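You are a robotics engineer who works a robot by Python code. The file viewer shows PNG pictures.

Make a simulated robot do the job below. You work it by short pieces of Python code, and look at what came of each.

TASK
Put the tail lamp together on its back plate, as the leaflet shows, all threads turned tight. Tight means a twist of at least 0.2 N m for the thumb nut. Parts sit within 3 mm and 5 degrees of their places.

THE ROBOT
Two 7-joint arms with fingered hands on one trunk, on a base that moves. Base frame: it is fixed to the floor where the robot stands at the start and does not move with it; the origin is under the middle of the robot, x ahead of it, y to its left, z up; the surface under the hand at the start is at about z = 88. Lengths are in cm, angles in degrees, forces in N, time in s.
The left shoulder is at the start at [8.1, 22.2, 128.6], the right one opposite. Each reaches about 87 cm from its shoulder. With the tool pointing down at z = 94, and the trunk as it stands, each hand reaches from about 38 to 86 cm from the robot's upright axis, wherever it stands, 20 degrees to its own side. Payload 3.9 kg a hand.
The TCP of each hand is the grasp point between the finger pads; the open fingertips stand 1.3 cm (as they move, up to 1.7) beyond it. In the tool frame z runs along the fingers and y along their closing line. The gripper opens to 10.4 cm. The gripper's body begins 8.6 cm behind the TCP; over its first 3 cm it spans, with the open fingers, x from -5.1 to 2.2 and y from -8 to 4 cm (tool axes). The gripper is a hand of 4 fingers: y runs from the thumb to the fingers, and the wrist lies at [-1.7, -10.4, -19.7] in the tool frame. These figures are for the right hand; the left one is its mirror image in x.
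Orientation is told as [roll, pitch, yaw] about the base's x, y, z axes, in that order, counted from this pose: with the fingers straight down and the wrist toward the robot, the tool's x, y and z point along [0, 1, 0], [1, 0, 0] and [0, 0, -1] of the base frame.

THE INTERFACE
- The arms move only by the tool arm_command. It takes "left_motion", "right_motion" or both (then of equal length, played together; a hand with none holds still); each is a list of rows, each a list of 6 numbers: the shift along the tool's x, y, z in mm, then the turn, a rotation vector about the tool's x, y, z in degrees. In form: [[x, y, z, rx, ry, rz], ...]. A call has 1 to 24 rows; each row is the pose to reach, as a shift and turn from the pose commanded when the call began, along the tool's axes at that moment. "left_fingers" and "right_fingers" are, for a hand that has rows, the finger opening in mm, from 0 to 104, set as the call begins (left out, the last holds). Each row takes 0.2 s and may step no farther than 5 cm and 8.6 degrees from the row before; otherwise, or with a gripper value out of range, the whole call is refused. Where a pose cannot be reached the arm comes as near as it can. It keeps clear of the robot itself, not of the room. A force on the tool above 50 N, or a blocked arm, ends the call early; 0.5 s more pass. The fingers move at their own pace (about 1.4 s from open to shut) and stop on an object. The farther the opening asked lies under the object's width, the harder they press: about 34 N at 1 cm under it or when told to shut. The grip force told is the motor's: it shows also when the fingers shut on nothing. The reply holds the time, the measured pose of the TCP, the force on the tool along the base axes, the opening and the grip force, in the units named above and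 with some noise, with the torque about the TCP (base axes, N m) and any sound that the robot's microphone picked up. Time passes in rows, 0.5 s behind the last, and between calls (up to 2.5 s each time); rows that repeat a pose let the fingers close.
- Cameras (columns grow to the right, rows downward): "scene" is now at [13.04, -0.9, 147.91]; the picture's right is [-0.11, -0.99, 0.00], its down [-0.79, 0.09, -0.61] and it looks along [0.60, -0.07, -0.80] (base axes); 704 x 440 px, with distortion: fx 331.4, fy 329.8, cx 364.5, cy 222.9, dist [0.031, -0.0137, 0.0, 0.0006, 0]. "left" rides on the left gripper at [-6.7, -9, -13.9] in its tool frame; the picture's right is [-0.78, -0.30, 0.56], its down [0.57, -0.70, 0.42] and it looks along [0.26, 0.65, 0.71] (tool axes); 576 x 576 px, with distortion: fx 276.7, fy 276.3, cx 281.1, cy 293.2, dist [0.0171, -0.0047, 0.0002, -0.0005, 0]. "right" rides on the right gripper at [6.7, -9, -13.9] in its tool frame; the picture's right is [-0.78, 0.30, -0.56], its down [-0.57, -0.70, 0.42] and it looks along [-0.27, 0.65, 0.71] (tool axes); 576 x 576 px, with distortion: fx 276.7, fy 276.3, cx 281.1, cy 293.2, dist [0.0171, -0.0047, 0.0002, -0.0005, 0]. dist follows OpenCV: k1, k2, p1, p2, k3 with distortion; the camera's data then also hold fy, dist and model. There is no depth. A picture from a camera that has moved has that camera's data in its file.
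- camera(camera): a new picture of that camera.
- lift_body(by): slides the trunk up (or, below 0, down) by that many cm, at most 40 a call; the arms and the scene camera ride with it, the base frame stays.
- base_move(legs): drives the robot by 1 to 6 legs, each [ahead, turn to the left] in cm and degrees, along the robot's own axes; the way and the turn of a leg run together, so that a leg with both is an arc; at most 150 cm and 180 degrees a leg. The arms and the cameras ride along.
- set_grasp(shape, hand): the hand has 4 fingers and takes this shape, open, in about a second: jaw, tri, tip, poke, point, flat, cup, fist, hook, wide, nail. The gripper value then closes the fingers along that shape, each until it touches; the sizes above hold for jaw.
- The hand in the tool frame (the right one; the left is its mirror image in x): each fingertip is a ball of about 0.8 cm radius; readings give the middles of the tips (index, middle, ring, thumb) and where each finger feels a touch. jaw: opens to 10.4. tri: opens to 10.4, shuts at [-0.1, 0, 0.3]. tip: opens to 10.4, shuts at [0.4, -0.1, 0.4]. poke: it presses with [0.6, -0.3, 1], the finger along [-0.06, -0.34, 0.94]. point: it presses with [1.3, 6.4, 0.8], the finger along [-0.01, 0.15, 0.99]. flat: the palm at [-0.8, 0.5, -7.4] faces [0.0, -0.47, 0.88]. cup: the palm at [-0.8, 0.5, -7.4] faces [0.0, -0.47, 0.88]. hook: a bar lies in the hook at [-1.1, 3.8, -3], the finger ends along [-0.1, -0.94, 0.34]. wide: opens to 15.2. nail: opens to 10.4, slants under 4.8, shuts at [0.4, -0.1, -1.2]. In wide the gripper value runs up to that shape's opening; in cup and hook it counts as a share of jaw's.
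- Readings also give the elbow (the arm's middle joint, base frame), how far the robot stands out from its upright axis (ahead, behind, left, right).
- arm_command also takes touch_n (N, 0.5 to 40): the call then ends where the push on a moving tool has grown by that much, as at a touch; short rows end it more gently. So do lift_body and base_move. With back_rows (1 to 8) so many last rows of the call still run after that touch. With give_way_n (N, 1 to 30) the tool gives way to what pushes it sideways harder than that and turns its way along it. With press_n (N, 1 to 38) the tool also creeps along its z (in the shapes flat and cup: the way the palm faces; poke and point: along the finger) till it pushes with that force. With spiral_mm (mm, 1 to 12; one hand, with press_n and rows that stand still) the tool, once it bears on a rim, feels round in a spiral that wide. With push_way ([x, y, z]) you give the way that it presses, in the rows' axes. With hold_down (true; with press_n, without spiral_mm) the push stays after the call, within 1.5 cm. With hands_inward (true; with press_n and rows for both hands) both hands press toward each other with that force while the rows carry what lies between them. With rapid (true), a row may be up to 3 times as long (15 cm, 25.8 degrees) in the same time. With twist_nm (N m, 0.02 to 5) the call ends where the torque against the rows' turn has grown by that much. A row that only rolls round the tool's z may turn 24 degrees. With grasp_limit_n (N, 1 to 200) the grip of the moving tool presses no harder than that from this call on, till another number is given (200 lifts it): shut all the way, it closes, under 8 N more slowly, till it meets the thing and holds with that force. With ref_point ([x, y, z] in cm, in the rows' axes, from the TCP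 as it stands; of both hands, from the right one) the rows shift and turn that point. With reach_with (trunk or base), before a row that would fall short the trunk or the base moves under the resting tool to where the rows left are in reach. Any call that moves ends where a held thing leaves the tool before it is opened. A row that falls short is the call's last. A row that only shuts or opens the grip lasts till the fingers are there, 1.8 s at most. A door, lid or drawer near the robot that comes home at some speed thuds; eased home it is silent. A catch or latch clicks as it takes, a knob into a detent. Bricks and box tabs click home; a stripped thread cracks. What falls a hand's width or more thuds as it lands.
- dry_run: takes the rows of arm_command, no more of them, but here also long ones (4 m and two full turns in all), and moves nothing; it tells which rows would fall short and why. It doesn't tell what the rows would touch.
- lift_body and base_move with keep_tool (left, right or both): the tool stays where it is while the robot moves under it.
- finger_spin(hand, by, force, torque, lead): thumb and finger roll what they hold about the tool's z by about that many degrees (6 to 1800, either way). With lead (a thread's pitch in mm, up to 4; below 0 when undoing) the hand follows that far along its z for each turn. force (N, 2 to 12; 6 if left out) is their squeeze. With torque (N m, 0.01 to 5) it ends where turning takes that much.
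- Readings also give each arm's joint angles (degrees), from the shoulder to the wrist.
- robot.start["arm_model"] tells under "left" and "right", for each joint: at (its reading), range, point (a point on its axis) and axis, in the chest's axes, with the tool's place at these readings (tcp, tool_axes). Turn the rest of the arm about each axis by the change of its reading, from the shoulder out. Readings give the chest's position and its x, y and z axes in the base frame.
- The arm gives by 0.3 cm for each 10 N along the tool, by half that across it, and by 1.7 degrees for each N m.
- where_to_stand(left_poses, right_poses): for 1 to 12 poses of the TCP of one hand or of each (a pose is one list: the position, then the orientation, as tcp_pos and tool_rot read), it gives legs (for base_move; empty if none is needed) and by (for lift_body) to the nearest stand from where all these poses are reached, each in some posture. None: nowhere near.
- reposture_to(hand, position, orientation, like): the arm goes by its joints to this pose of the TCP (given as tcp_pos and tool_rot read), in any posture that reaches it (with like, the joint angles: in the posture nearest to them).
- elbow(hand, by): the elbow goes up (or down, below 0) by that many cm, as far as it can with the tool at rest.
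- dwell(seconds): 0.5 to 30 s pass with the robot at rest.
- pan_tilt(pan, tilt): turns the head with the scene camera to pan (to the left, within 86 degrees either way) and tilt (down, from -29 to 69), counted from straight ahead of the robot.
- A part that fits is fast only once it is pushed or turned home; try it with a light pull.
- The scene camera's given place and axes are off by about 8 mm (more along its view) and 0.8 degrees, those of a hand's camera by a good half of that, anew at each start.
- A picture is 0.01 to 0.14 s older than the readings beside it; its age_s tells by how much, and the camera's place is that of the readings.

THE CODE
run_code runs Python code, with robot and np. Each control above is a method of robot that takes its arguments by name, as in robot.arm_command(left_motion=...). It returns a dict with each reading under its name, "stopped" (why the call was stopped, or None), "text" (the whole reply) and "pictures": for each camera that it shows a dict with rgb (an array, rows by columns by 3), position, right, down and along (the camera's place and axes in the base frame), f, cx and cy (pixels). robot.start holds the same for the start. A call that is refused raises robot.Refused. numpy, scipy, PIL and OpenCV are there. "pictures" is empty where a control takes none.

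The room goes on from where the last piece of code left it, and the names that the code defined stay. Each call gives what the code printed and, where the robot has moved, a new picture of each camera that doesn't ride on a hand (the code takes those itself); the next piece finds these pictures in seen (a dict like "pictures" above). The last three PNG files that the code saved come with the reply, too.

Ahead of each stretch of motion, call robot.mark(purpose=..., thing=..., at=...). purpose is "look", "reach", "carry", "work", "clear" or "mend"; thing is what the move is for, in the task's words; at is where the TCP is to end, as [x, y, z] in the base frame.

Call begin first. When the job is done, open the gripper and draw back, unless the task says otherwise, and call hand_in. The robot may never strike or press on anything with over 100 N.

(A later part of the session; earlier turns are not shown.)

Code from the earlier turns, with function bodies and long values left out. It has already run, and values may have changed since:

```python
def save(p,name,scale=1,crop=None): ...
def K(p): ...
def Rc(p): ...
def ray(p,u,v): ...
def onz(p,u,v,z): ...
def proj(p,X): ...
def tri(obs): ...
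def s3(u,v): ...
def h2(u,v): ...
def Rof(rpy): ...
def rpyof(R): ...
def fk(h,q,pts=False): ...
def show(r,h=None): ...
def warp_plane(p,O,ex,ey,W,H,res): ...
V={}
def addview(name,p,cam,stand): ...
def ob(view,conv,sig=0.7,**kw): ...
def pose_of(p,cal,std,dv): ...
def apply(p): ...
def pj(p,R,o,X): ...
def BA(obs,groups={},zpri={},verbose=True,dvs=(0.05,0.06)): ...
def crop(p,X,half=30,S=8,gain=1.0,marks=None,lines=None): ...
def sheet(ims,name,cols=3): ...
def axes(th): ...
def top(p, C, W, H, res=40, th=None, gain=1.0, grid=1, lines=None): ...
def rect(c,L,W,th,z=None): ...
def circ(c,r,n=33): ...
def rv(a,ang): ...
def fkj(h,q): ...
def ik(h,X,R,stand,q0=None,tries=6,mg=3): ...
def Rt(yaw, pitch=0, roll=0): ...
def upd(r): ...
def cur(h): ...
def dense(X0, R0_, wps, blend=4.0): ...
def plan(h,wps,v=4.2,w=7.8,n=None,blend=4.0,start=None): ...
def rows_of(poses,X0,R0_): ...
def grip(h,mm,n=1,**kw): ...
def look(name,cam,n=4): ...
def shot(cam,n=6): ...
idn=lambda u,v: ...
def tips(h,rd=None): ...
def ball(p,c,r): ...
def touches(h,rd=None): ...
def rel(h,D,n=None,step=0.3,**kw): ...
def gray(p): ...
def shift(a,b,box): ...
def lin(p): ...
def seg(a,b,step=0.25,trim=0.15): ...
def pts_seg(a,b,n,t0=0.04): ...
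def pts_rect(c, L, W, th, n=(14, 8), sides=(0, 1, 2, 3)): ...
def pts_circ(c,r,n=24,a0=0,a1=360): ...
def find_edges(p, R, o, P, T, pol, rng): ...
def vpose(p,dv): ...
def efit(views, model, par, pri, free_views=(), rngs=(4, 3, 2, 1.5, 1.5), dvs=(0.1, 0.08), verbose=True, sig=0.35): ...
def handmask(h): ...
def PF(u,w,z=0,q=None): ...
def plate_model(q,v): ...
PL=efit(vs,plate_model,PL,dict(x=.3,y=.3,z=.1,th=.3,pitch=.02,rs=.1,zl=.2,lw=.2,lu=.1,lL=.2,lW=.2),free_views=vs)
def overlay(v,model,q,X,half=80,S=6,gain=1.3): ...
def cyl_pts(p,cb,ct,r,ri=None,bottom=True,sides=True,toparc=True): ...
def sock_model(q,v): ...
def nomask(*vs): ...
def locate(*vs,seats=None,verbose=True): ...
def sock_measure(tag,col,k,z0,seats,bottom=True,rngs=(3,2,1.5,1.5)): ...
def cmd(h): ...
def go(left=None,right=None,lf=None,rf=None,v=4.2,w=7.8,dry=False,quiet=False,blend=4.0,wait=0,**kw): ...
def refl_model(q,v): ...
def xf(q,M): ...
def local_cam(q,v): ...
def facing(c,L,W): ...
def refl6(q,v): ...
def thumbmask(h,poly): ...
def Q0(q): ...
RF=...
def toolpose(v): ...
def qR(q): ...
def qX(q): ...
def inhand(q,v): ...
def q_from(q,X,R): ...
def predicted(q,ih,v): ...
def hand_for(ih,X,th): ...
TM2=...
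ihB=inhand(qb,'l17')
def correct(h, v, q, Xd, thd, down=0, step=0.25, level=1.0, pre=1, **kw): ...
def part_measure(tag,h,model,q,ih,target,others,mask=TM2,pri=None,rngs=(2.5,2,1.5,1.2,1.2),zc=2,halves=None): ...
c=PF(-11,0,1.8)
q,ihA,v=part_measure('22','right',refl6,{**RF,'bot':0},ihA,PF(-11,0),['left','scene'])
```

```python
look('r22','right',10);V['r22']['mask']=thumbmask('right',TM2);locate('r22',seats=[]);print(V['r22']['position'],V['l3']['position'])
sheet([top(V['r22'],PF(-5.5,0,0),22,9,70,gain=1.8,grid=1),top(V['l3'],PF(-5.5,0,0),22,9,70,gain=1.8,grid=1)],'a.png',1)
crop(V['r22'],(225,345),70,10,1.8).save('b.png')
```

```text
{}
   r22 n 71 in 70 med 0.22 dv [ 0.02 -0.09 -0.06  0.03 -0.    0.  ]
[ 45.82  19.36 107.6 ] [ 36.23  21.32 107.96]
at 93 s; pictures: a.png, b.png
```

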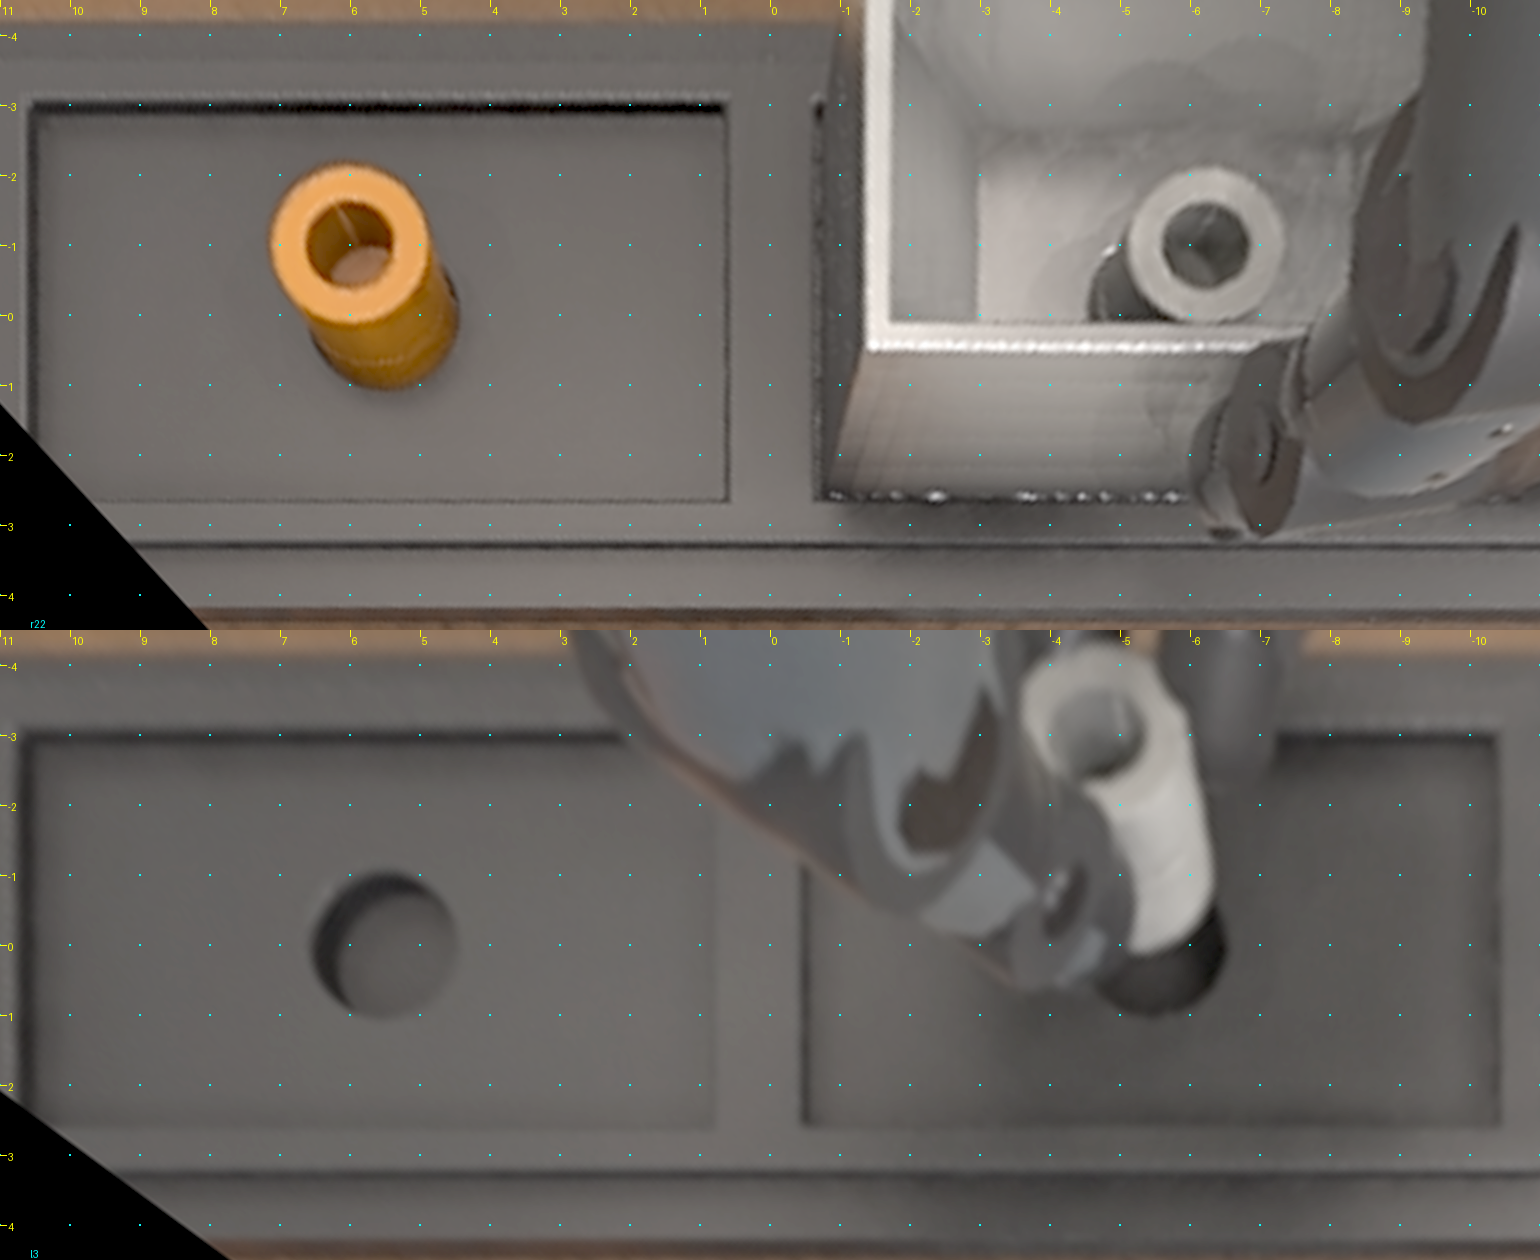

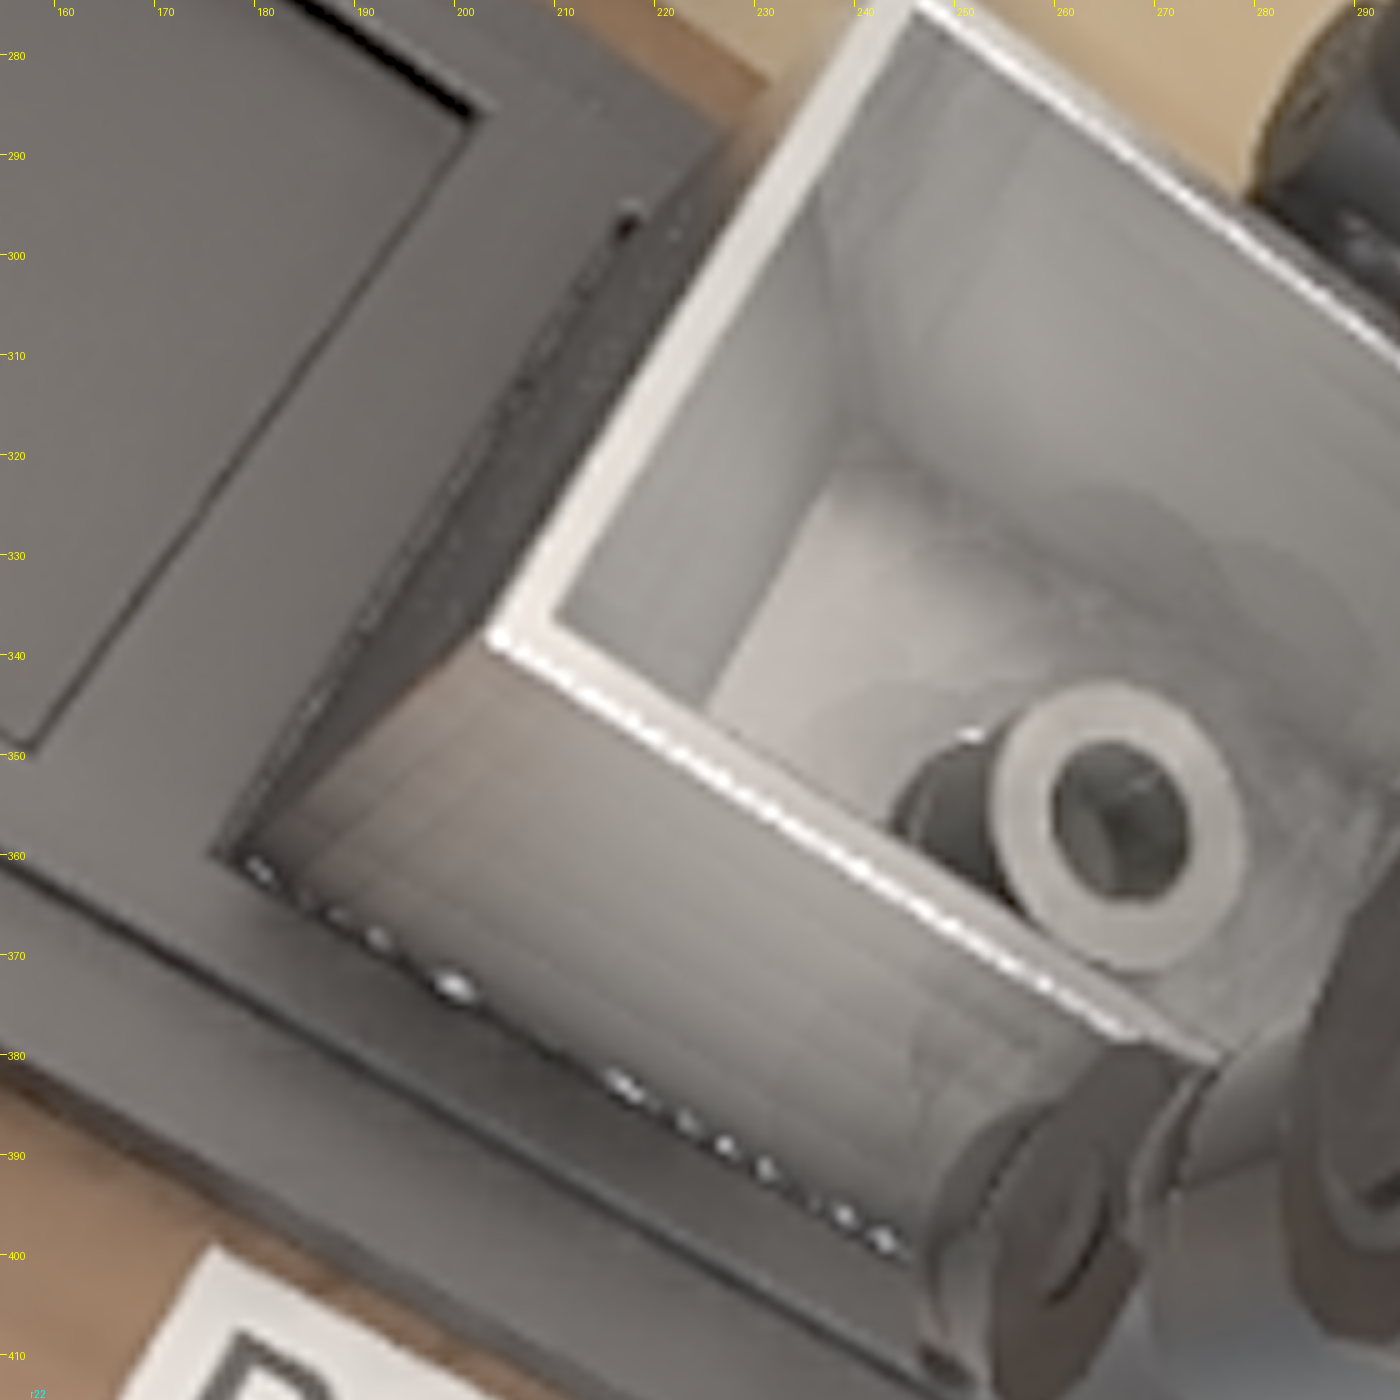

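```python
r=upd(robot.arm_command(right_motion=[[0]*6]*5,press_n=8));show(r,'right')
q,ihA,v=part_measure('23','right',refl6,{**RF,'bot':0},ihA,PF(-11,0),['left','scene'])
```

```text
{'clock': 94.5, 'stopped': None, 'robot x, y, heading': [57.64, 57.03, -85.4], 'chest position': [58.06, 56.8, 134.26]}
right pos [39.77  9.53 93.55] rot [ -0.1  -0.4 -85.9] F [-0.8  0.9  6.4] T [ 0.09 -0.01  0.01] gap 4.68 grip 11.9 q [-15.6  12.9 -17.9 123.1  -4.1 -69.1  19.3]
  > left_mean force: [-0.07, 0.09, -0.78]
  > left_touch: [[-0.96, 2.45, 0.46], [1.1, 2.62, 0.43], -, [0.0, -2.86, 0.3]]
  > right_mean force: [-0.26, -1.21, 5.8]
  > right_touch: [[0.9, 2.31, 0.44], [-1.07, 2.29, 0.4], -, [-0.08, -3.1, 0.25]]
  > right joints allow a turn about the tool's z of: [40.0, -240.0]
  > stops so far: 1
{}
   r23 n 71 in 66 med 0.18 dv [-0.02 -0.06 -0.06  0.03 -0.02 -0.01]
   l23 n 126 in 109 med 0.20 dv [ 0.1  -0.05  0.09 -0.01  0.04  0.04]
   s23 n 108 in 76 med 0.25 dv [-0.05 -0.01  0.05  0.02 -0.02  0.08]
{'x': '39.878+-0.015', 'y': '9.944+-0.020', 'z': '90.162+-0.015', 'th': '3.846+-0.153', 'rx': '-0.296+-0.209', 'ry': '-0.815+-0.155'}
   r23 n 73 in 65 med 0.18 dv [-0.02 -0.06 -0.06  0.03 -0.02 -0.01]
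   l23 n 128 in 91 med 0.29 dv [ 0.1  -0.05  0.09 -0.01  0.04  0.04]
   s23 n 63 in 56 med 0.16 dv [-0.05 -0.01  0.05  0.02 -0.02  0.08]
offset [0.06 0.02 0.2 ] yaw 0.14 rx -0.30 ry -0.81
at 95 s; pictures: scene, a.png
```

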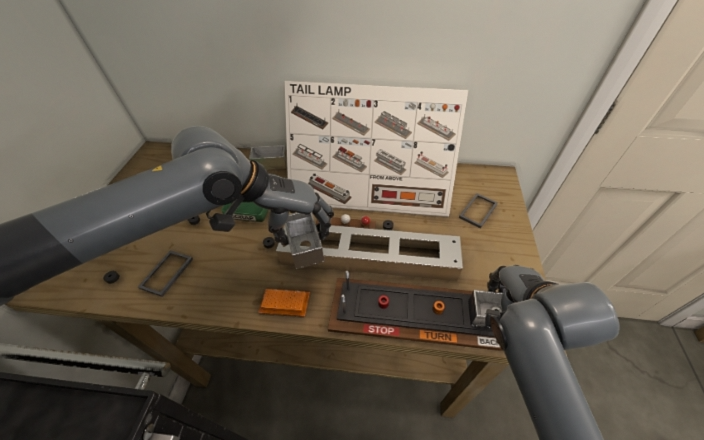

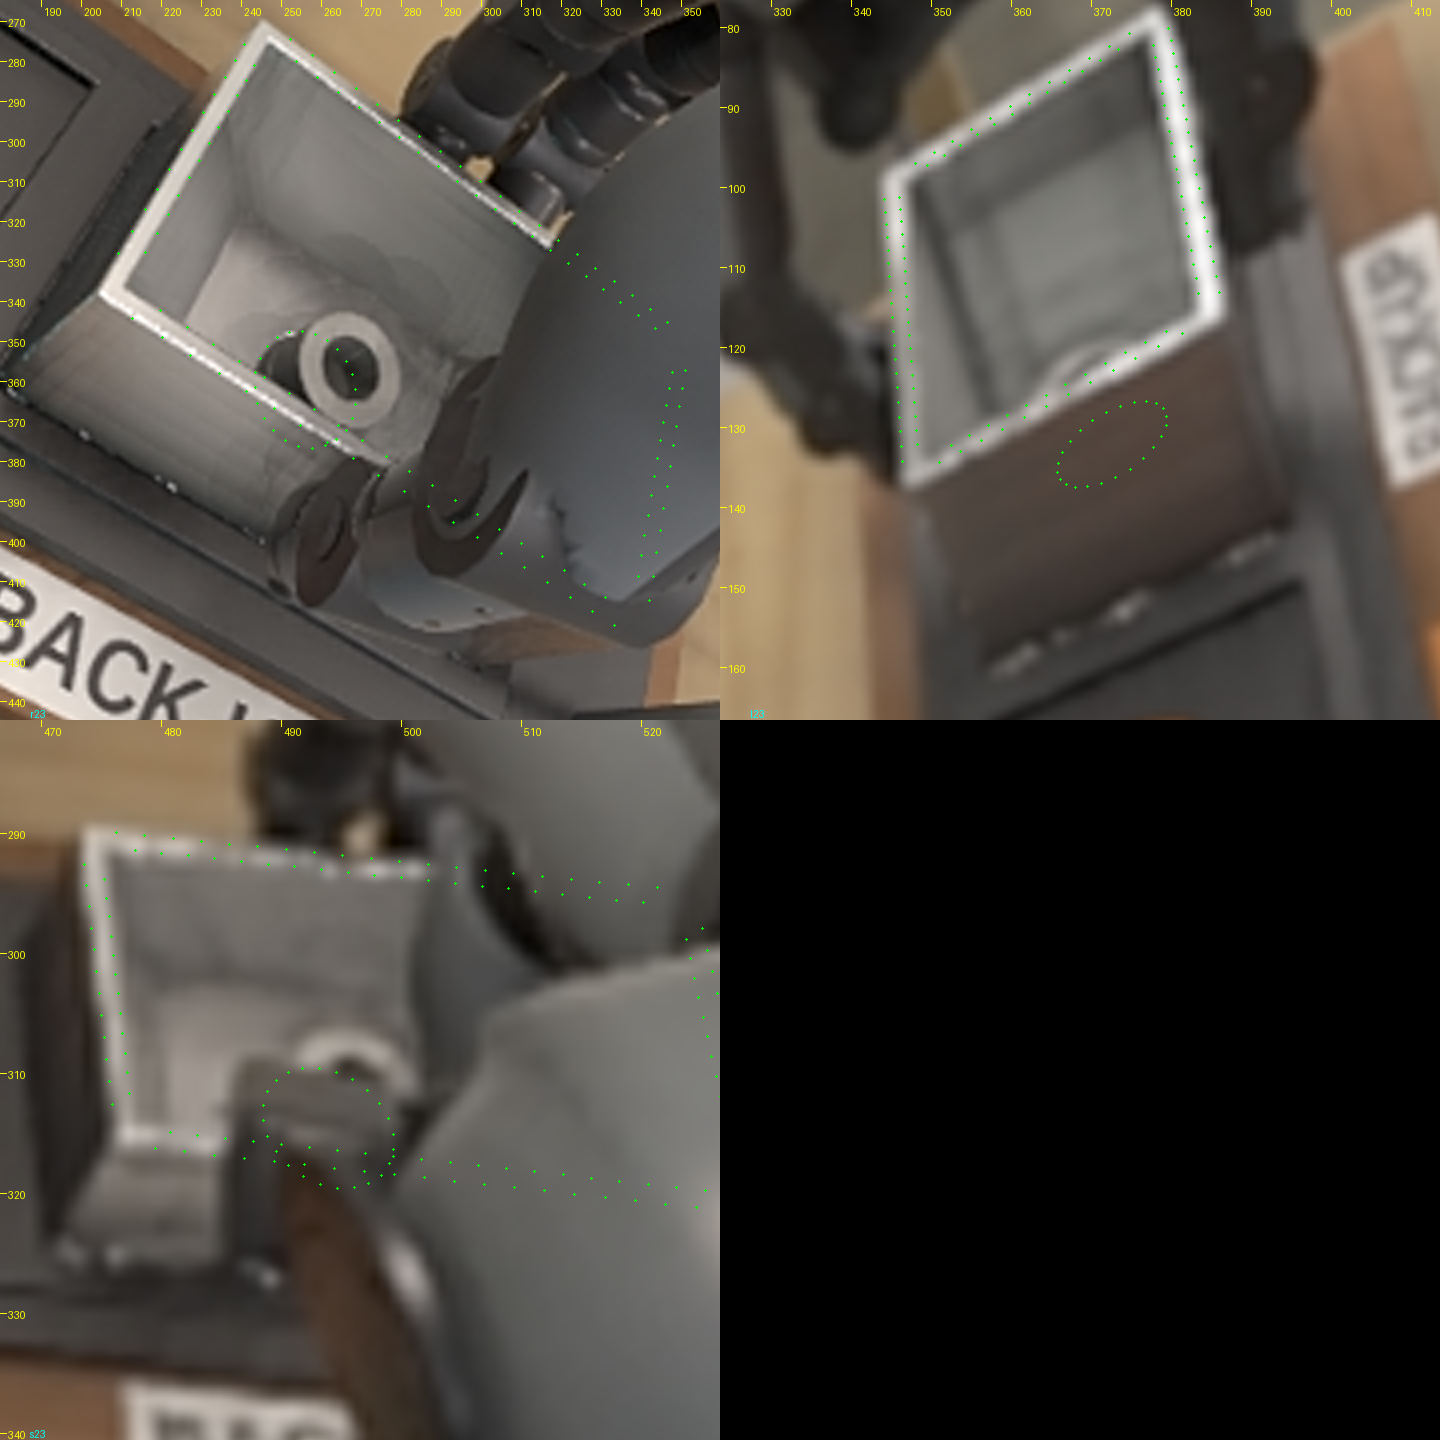

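```python
RF.update(H=4.47,hf=.24,rh=1.07)
def refl6(q,v):
    L,W,H,t=q['L'],q['W'],q['H'],q['t'];c=local_cam(q,v)
    M=[(*pts_rect([0,0,H],L,W,0,(20,12)),1,8),(*pts_rect([0,0,H],L-2*t,W-2*t,0,(20,12)),-1,8)]
    if q.get('hole',1) and c[2]>1.3*np.hypot(c[0],c[1]): M.append((*pts_circ([0,0,q['hf']],q['rh'],24),-1,12))
    s=facing(c,L-2,W-2);s=[i for i in s if i in facing(c,L+2,W+2)]
    if s and q.get('bot',1): M.append((*pts_rect([0,0,0.04],L,W,0,(16,10),s),0,5))
    return xf(q,M)
V['l23']['mask']=thumbmask('left',TM2)
qb=predicted(RF,(ihB[0]+[0,0,.07],ihB[1]),'l23')
qb=efit(['l23','s23'],refl6,qb,dict(x=.3,y=.3,z=.3,th=2,rx=1.5,ry=1.5),rngs=(4,3,2,1.5,1.2))
ihB=inhand(qb,'l23');print(ihB[0]);XB,RB_=hand_for(ihB,PF(0,0,2.15),PL['th']+180);print(XB,rpyof(RB_))
sheet([overlay('l23',refl6,qb,qX(qb)+[0,0,2],90,4),overlay('s23',refl6,qb,qX(qb)+[0,0,2],36,10)],'a.png',2)
for z in (20,30,40): print(z,[ (rv([0,0,1],np.radians(85.4))@(onz(V['l18'],u/1.5,v_/1.5,z)-[57.8,56.9,0]))[:2] for u,v_ in [(863,426),(825,440),(807,480),(808,520),(862,650)]])
```

```text
{'x': '78.103+-0.020', 'y': '7.053+-0.018', 'z': '100.639+-0.023', 'th': '117.966+-0.172', 'rx': '0.430+-0.158', 'ry': '-0.276+-0.198'}
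   l23 n 72 in 64 med 0.11 dv [ 0.1  -0.05  0.09 -0.01  0.04  0.04]
   s23 n 125 in 85 med 0.42 dv [-0.05 -0.01  0.05  0.02 -0.02  0.08]
[ 0.11 -0.26  3.31]
[50.69 10.4  95.43] [  0.22  -0.51 -85.5 ]
20 [array([ 12.41, -21.66]), array([ 18.04, -20.2 ]), array([ 22.77, -12.98]), array([24.85, -5.61]), array([24.76, 15.17])]
30 [array([ 15.32, -17.29]), array([ 20.38, -15.98]), array([24.63, -9.49]), array([26.49, -2.87]), array([26.41, 15.79])]
40 [array([ 18.23, -12.92]), array([ 22.71, -11.76]), array([26.48, -6.  ]), array([28.14, -0.13]), array([28.06, 16.42])]
at 95 s; pictures: a.png
```

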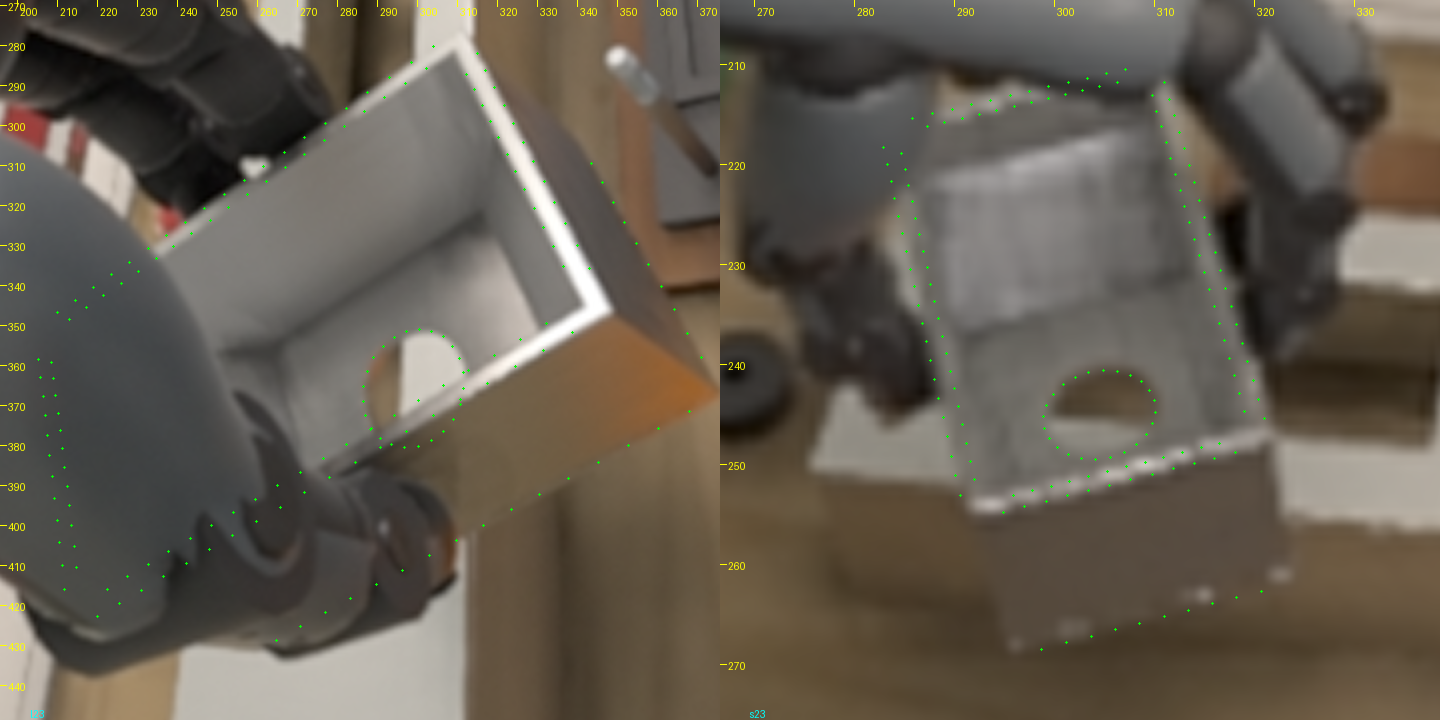

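```python
Xr,Rr=cur('right');Xl,Rl=cur('left')
robot.mark(purpose='carry',thing='reflector',at=(XB-[0,0,2.15]).round(1).tolist())
r=go(right=[([Xr[0],Xr[1],104],Rr,4),([24,0,107],Rt(-25))],left=[([XB[0],XB[1],102.5],RB_,4),(XB,RB_)],rf=74,wait=1)
q,ihB,v=part_measure('24','left',refl6,RF,ihB,PF(0,0),['right','scene'])
qa=efit(['l24','r24','s24'],refl6,Q0({**RF,'x':39.82,'y':9.93,'z':89.97,'th':3.7,'bot':0,'hole':0}),dict(x=.1,y=.1,z=.3,th=1,rx=1,ry=1),rngs=(2,1.5,1.2))
c=PF(0,0,1.8)
top(V['l24'],c,4,4,170,th=0,grid=.5,gain=1.3,lines=[circ(c,1.0),circ(c,.55)]).save('b.png')
```

```text
{'clock': 99.3, 'stopped': None, 'robot x, y, heading': [57.64, 57.03, -85.4], 'chest position': [57.9, 56.73, 134.22]}
left pos [50.55 10.55 95.31] rot [  0.2  -0.4 -85.5] F [-0.3 -0.5 -1.5] T [0.02 0.02 0.  ] gap 4.72 grip 11.9 q [ 33.7  11.3 -72.4  99.1  -2.3 -90.5  81.9]
right pos [ 23.92   0.01 107.05] rot [  0.1  -0.1 -24.9] F [-0.2  0.   0.7] T [ 0.   -0.02 -0.03] gap 7.66 grip 0.1 q [ 17.3  39.4  13.7  96.9  71.  -99.3 -50.5]
  > left_touch: [[-0.9, 2.53, 0.38], [1.11, 2.59, 0.44], -, [0.02, -2.97, 0.28]]
  > left joints allow a turn about the tool's z of: [250.0, -40.0]
  > right joints allow a turn about the tool's z of: [150.0, -140.0]
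  > stops so far: 1
13 rows; off by {'left': array([-0.14,  0.15, -0.12]), 'right': array([-0.08,  0.01,  0.05])} elbows [83.35, 34.2, 110.74] [19.02, 35.35, 114.37]
{}
   l24 n 121 in 114 med 0.12 dv [-0.01 -0.03  0.05  0.01 -0.01 -0.01]
   r24 n 86 in 84 med 0.07 dv [ 0.02 -0.09 -0.01  0.06 -0.02 -0.01]
   s24 n 58 in 38 med 0.27 dv [-0.06  0.03  0.01 -0.02 -0.05  0.02]
{'x': '50.759+-0.011', 'y': '10.757+-0.017', 'z': '91.929+-0.011', 'th': '-176.042+-0.119', 'rx': '-0.094+-0.206', 'ry': '-0.055+-0.109'}
   l24 n 92 in 63 med 0.38 dv [-0.01 -0.03  0.05  0.01 -0.01 -0.01]
   r24 n 119 in 111 med 0.15 dv [ 0.02 -0.09 -0.01  0.06 -0.02 -0.01]
   s24 n 54 in 45 med 0.08 dv [-0.06  0.03  0.01 -0.02 -0.05  0.02]
offset [-0.03  0.12  1.96] yaw 0.25 rx -0.09 ry -0.06
{'x': '39.837+-0.008', 'y': '9.922+-0.014', 'z': '90.065+-0.009', 'th': '3.011+-0.089', 'rx': '-0.295+-0.149', 'ry': '0.124+-0.134'}
   l24 n 128 in 113 med 0.15 dv [-0.01 -0.03  0.05  0.01 -0.01 -0.01]
   r24 n 127 in 93 med 0.26 dv [ 0.02 -0.09 -0.01  0.06 -0.02 -0.01]
   s24 n 52 in 49 med 0.23 dv [-0.06  0.03  0.01 -0.02 -0.05  0.02]
at 99 s; pictures: scene, a.png, b.png
```

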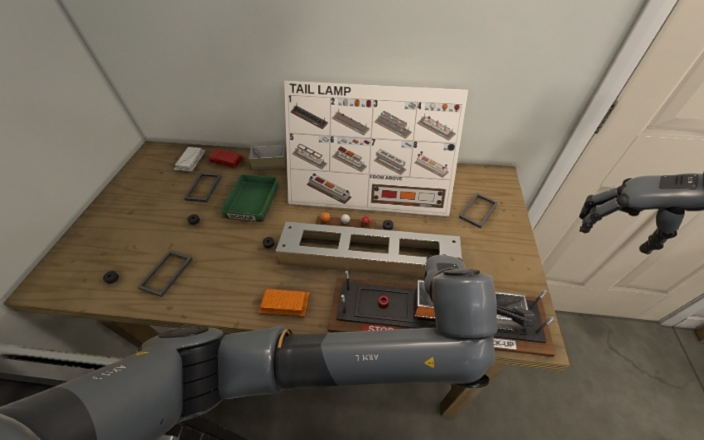

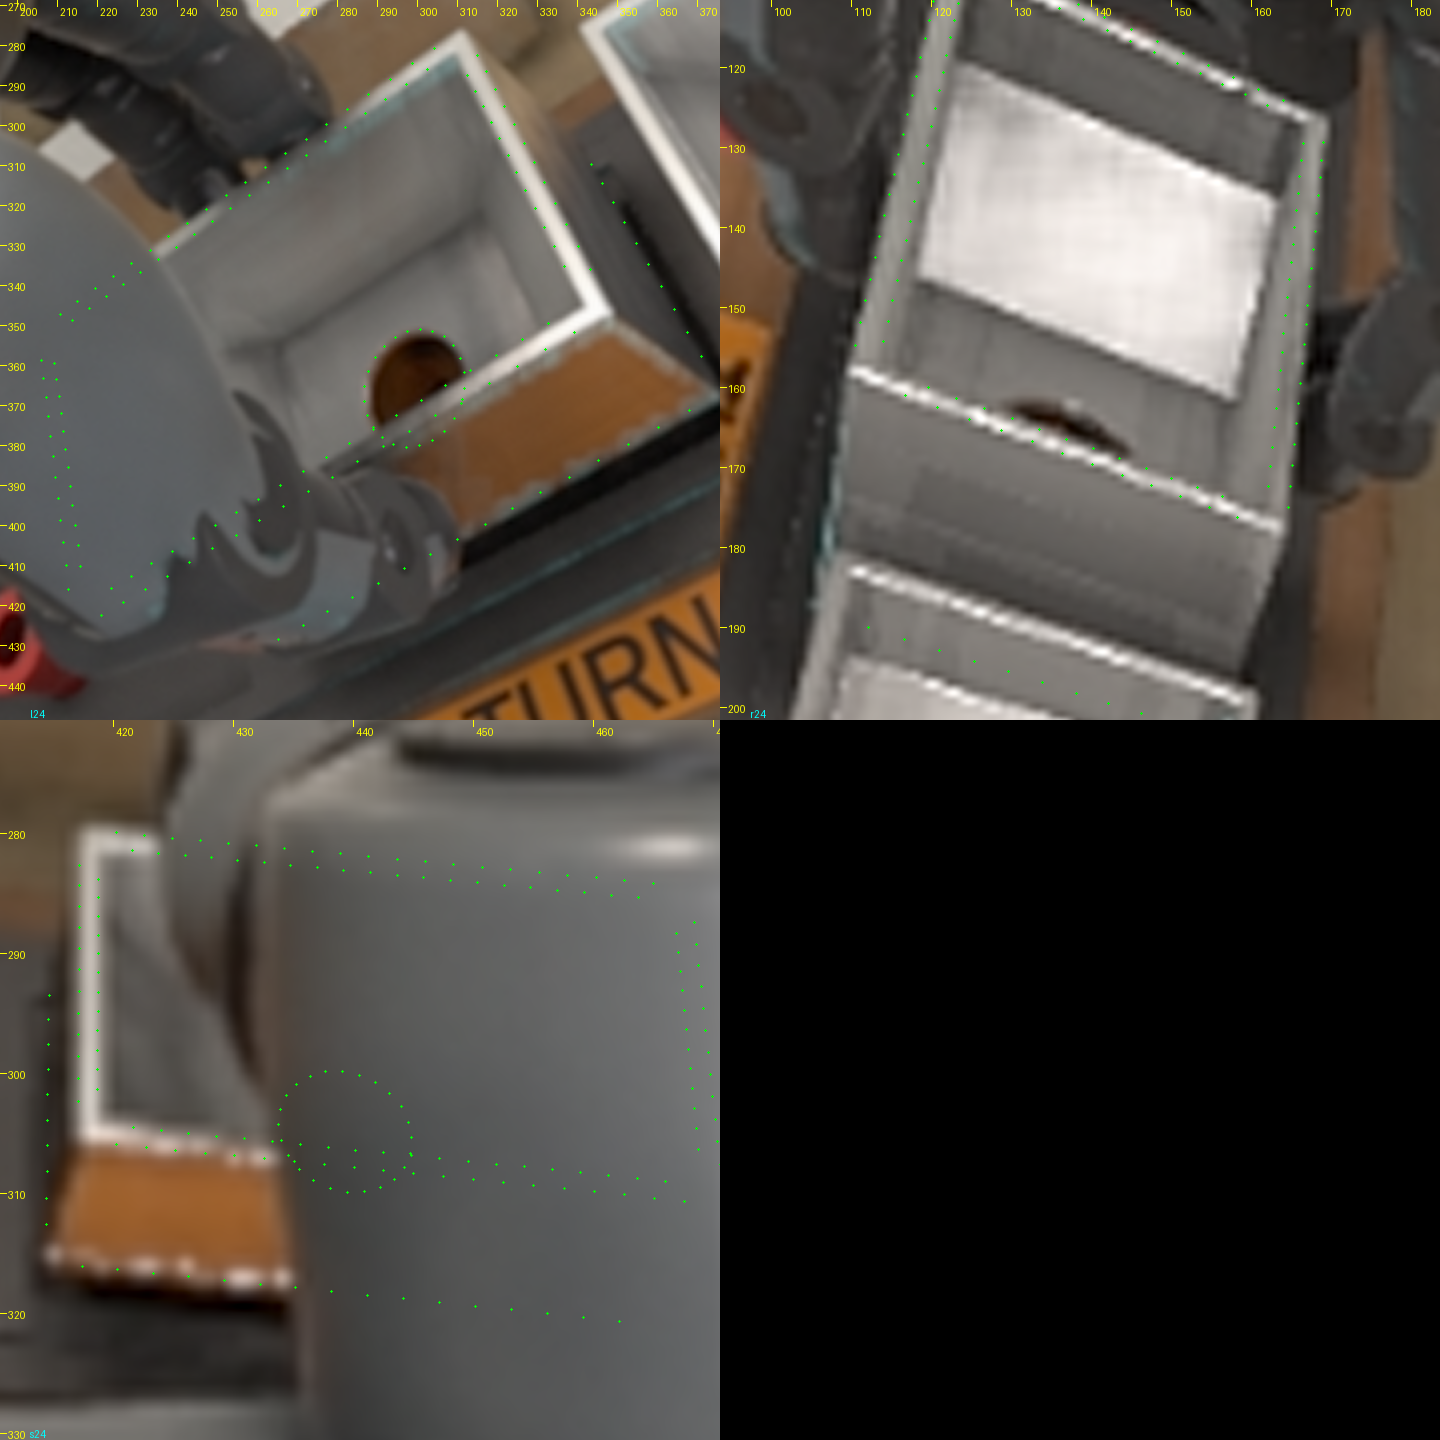

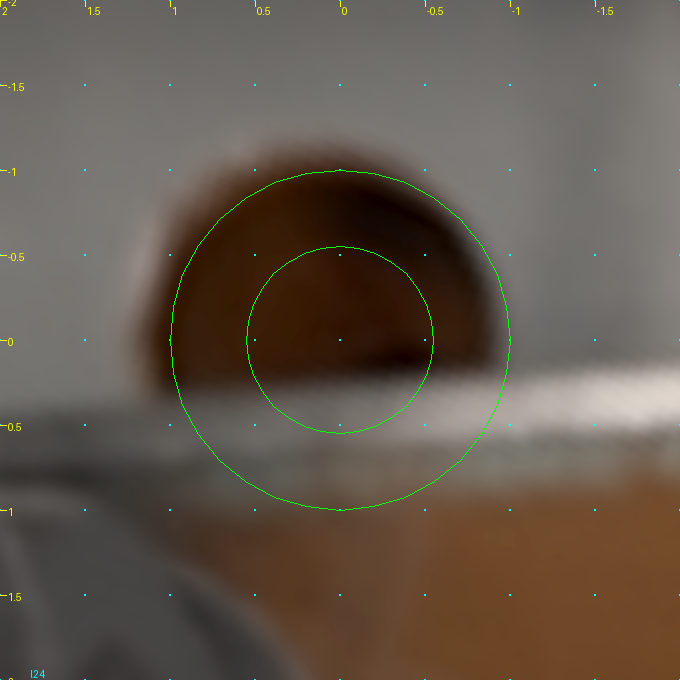

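```python
robot.mark(purpose='work',thing='reflector',at=[50.6,10.4,93.3])
r=correct('left',v,q,PF(0,0,1.96)+[0,0.01,0],PL['th']+180,down=2.3,level=0,pre=2,step=0.22,touch_n=4)
q,ihB,v=part_measure('25','left',refl6,{**RF,'bot':0,'hole':0},ihB,PF(0,0),['right','scene'])
```

```text
{'clock': 101.1, 'stopped': "stopped in row 6 (left hand): the force on the tool changed by as much as was asked; the commanded pose now lies on the row's line, as far along as the tool got", 'robot x, y, heading': [57.64, 57.03, -85.4], 'chest position': [58.1, 56.86, 134.08]}
left pos [50.66 10.21 95.12] rot [  0.2  -0.3 -85.5] F [ 0.1 -0.7  1.7] T [ 0.05  0.02 -0.01] gap 4.72 grip 12.1 q [ 33.8  11.2 -72.2  98.4  -2.2 -89.9  81.7]
  > left_touch: [[-0.92, 2.49, 0.42], [1.14, 2.68, 0.45], -, [-0.03, -2.82, 0.27]]
  > left joints allow a turn about the tool's z of: [250.0, -40.0]
  > stops so far: 1
  > stopped in row 6 (left hand): the force on the tool changed by as much as was asked; the commanded pose now lies on the row's line, as far along as the tool got
{}
   l25 n 120 in 112 med 0.11 dv [ 0.02 -0.02  0.   -0.02  0.   -0.08]
   r25 n 93 in 86 med 0.10 dv [-0.01  0.01 -0.04 -0.02 -0.01  0.01]
   s25 n 64 in 46 med 0.29 dv [-0.05  0.05  0.   -0.04 -0.05 -0.01]
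{'x': '50.770+-0.015', 'y': '10.488+-0.020', 'z': '91.777+-0.011', 'th': '-176.043+-0.127', 'rx': '-0.212+-0.252', 'ry': '-0.303+-0.139'}
   l25 n 59 in 55 med 0.25 dv [ 0.02 -0.02  0.   -0.02  0.   -0.08]
   r25 n 119 in 107 med 0.14 dv [-0.01  0.01 -0.04 -0.02 -0.01  0.01]
   s25 n 40 in 40 med 0.03 dv [-0.05  0.05  0.   -0.04 -0.05 -0.01]
offset [-0.02 -0.15  1.81] yaw 0.25 rx -0.21 ry -0.30
at 101 s; pictures: scene, a.png
```

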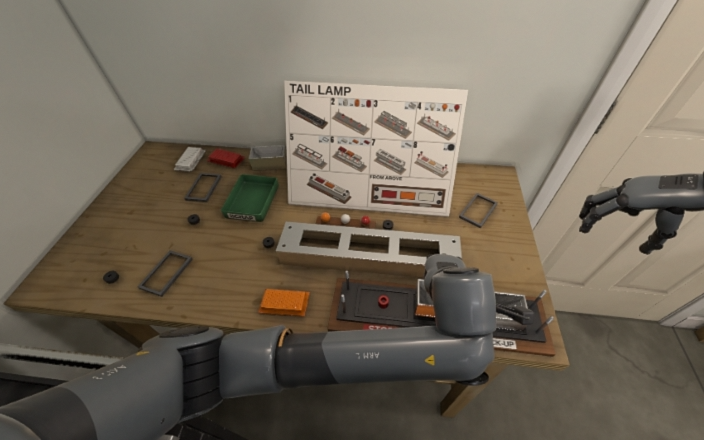

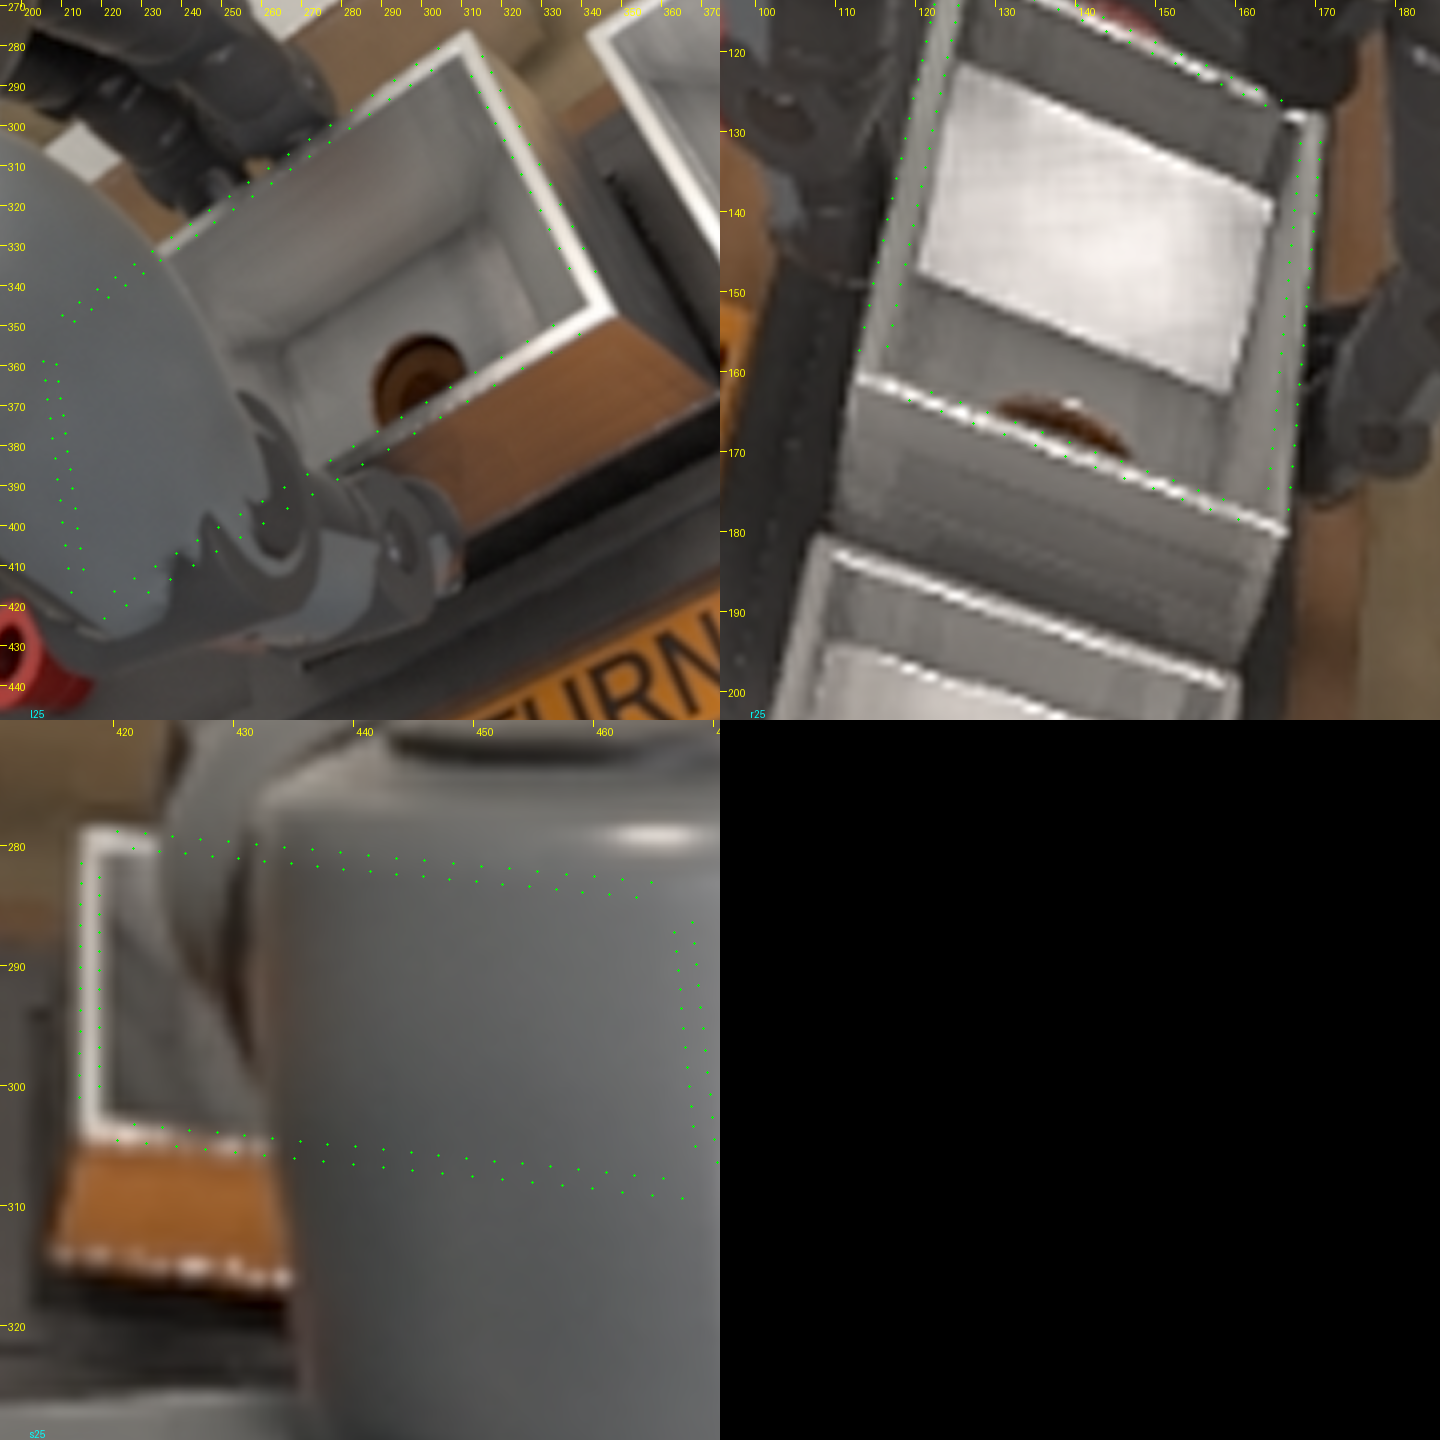

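```python
r=rel('left',[[0,0,0.1],[0.01,0.12,0.1],[0.01,0.12,0],[0.01,0.12,-2.2]],step=0.22,touch_n=4)
q,ihB,v=part_measure('26','left',refl6,{**RF,'bot':0,'hole':0},ihB,PF(0,0),['right','scene'])
```

```text
{'clock': 103.9, 'stopped': "stopped in row 12 (left hand): the force on the tool changed by as much as was asked; the commanded pose now lies on the row's line, as far along as the tool got", 'robot x, y, heading': [57.64, 57.03, -85.4], 'chest position': [58.1, 56.85, 134.08]}
left pos [50.62 10.47 93.82] rot [  0.2  -0.3 -85.5] F [0.3 0.7 1.5] T [0.04 0.   0.03] gap 4.71 grip 12.5 q [ 32.9  11.1 -72.9  96.9  -3.  -88.2  82.3]
  > left_touch: [[-0.87, 2.55, 0.41], [1.12, 2.61, 0.41], -, [0.17, -2.87, 0.21]]
  > left joints allow a turn about the tool's z of: [250.0, -40.0]
  > stops so far: 1
  > stopped in row 12 (left hand): the force on the tool changed by as much as was asked; the commanded pose now lies on the row's line, as far along as the tool got
{}
   l26 n 120 in 116 med 0.12 dv [-0.06 -0.01  0.11  0.03 -0.   -0.01]
   r26 n 88 in 85 med 0.09 dv [-0.01  0.02 -0.04 -0.01 -0.01  0.  ]
   s26 n 73 in 63 med 0.21 dv [-0.05  0.05  0.   -0.04 -0.06 -0.04]
{'x': '50.846+-0.016', 'y': '10.636+-0.019', 'z': '90.456+-0.012', 'th': '-177.200+-0.125', 'rx': '-0.297+-0.243', 'ry': '-0.128+-0.149'}
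   l26 n 59 in 50 med 0.21 dv [-0.06 -0.01  0.11  0.03 -0.   -0.01]
   r26 n 115 in 107 med 0.16 dv [-0.01  0.02 -0.04 -0.01 -0.01  0.  ]
   s26 n 42 in 35 med 0.25 dv [-0.05  0.05  0.   -0.04 -0.06 -0.04]
offset [ 0.05 -0.    0.49] yaw -0.91 rx -0.30 ry -0.13
at 104 s; pictures: scene, a.png
```

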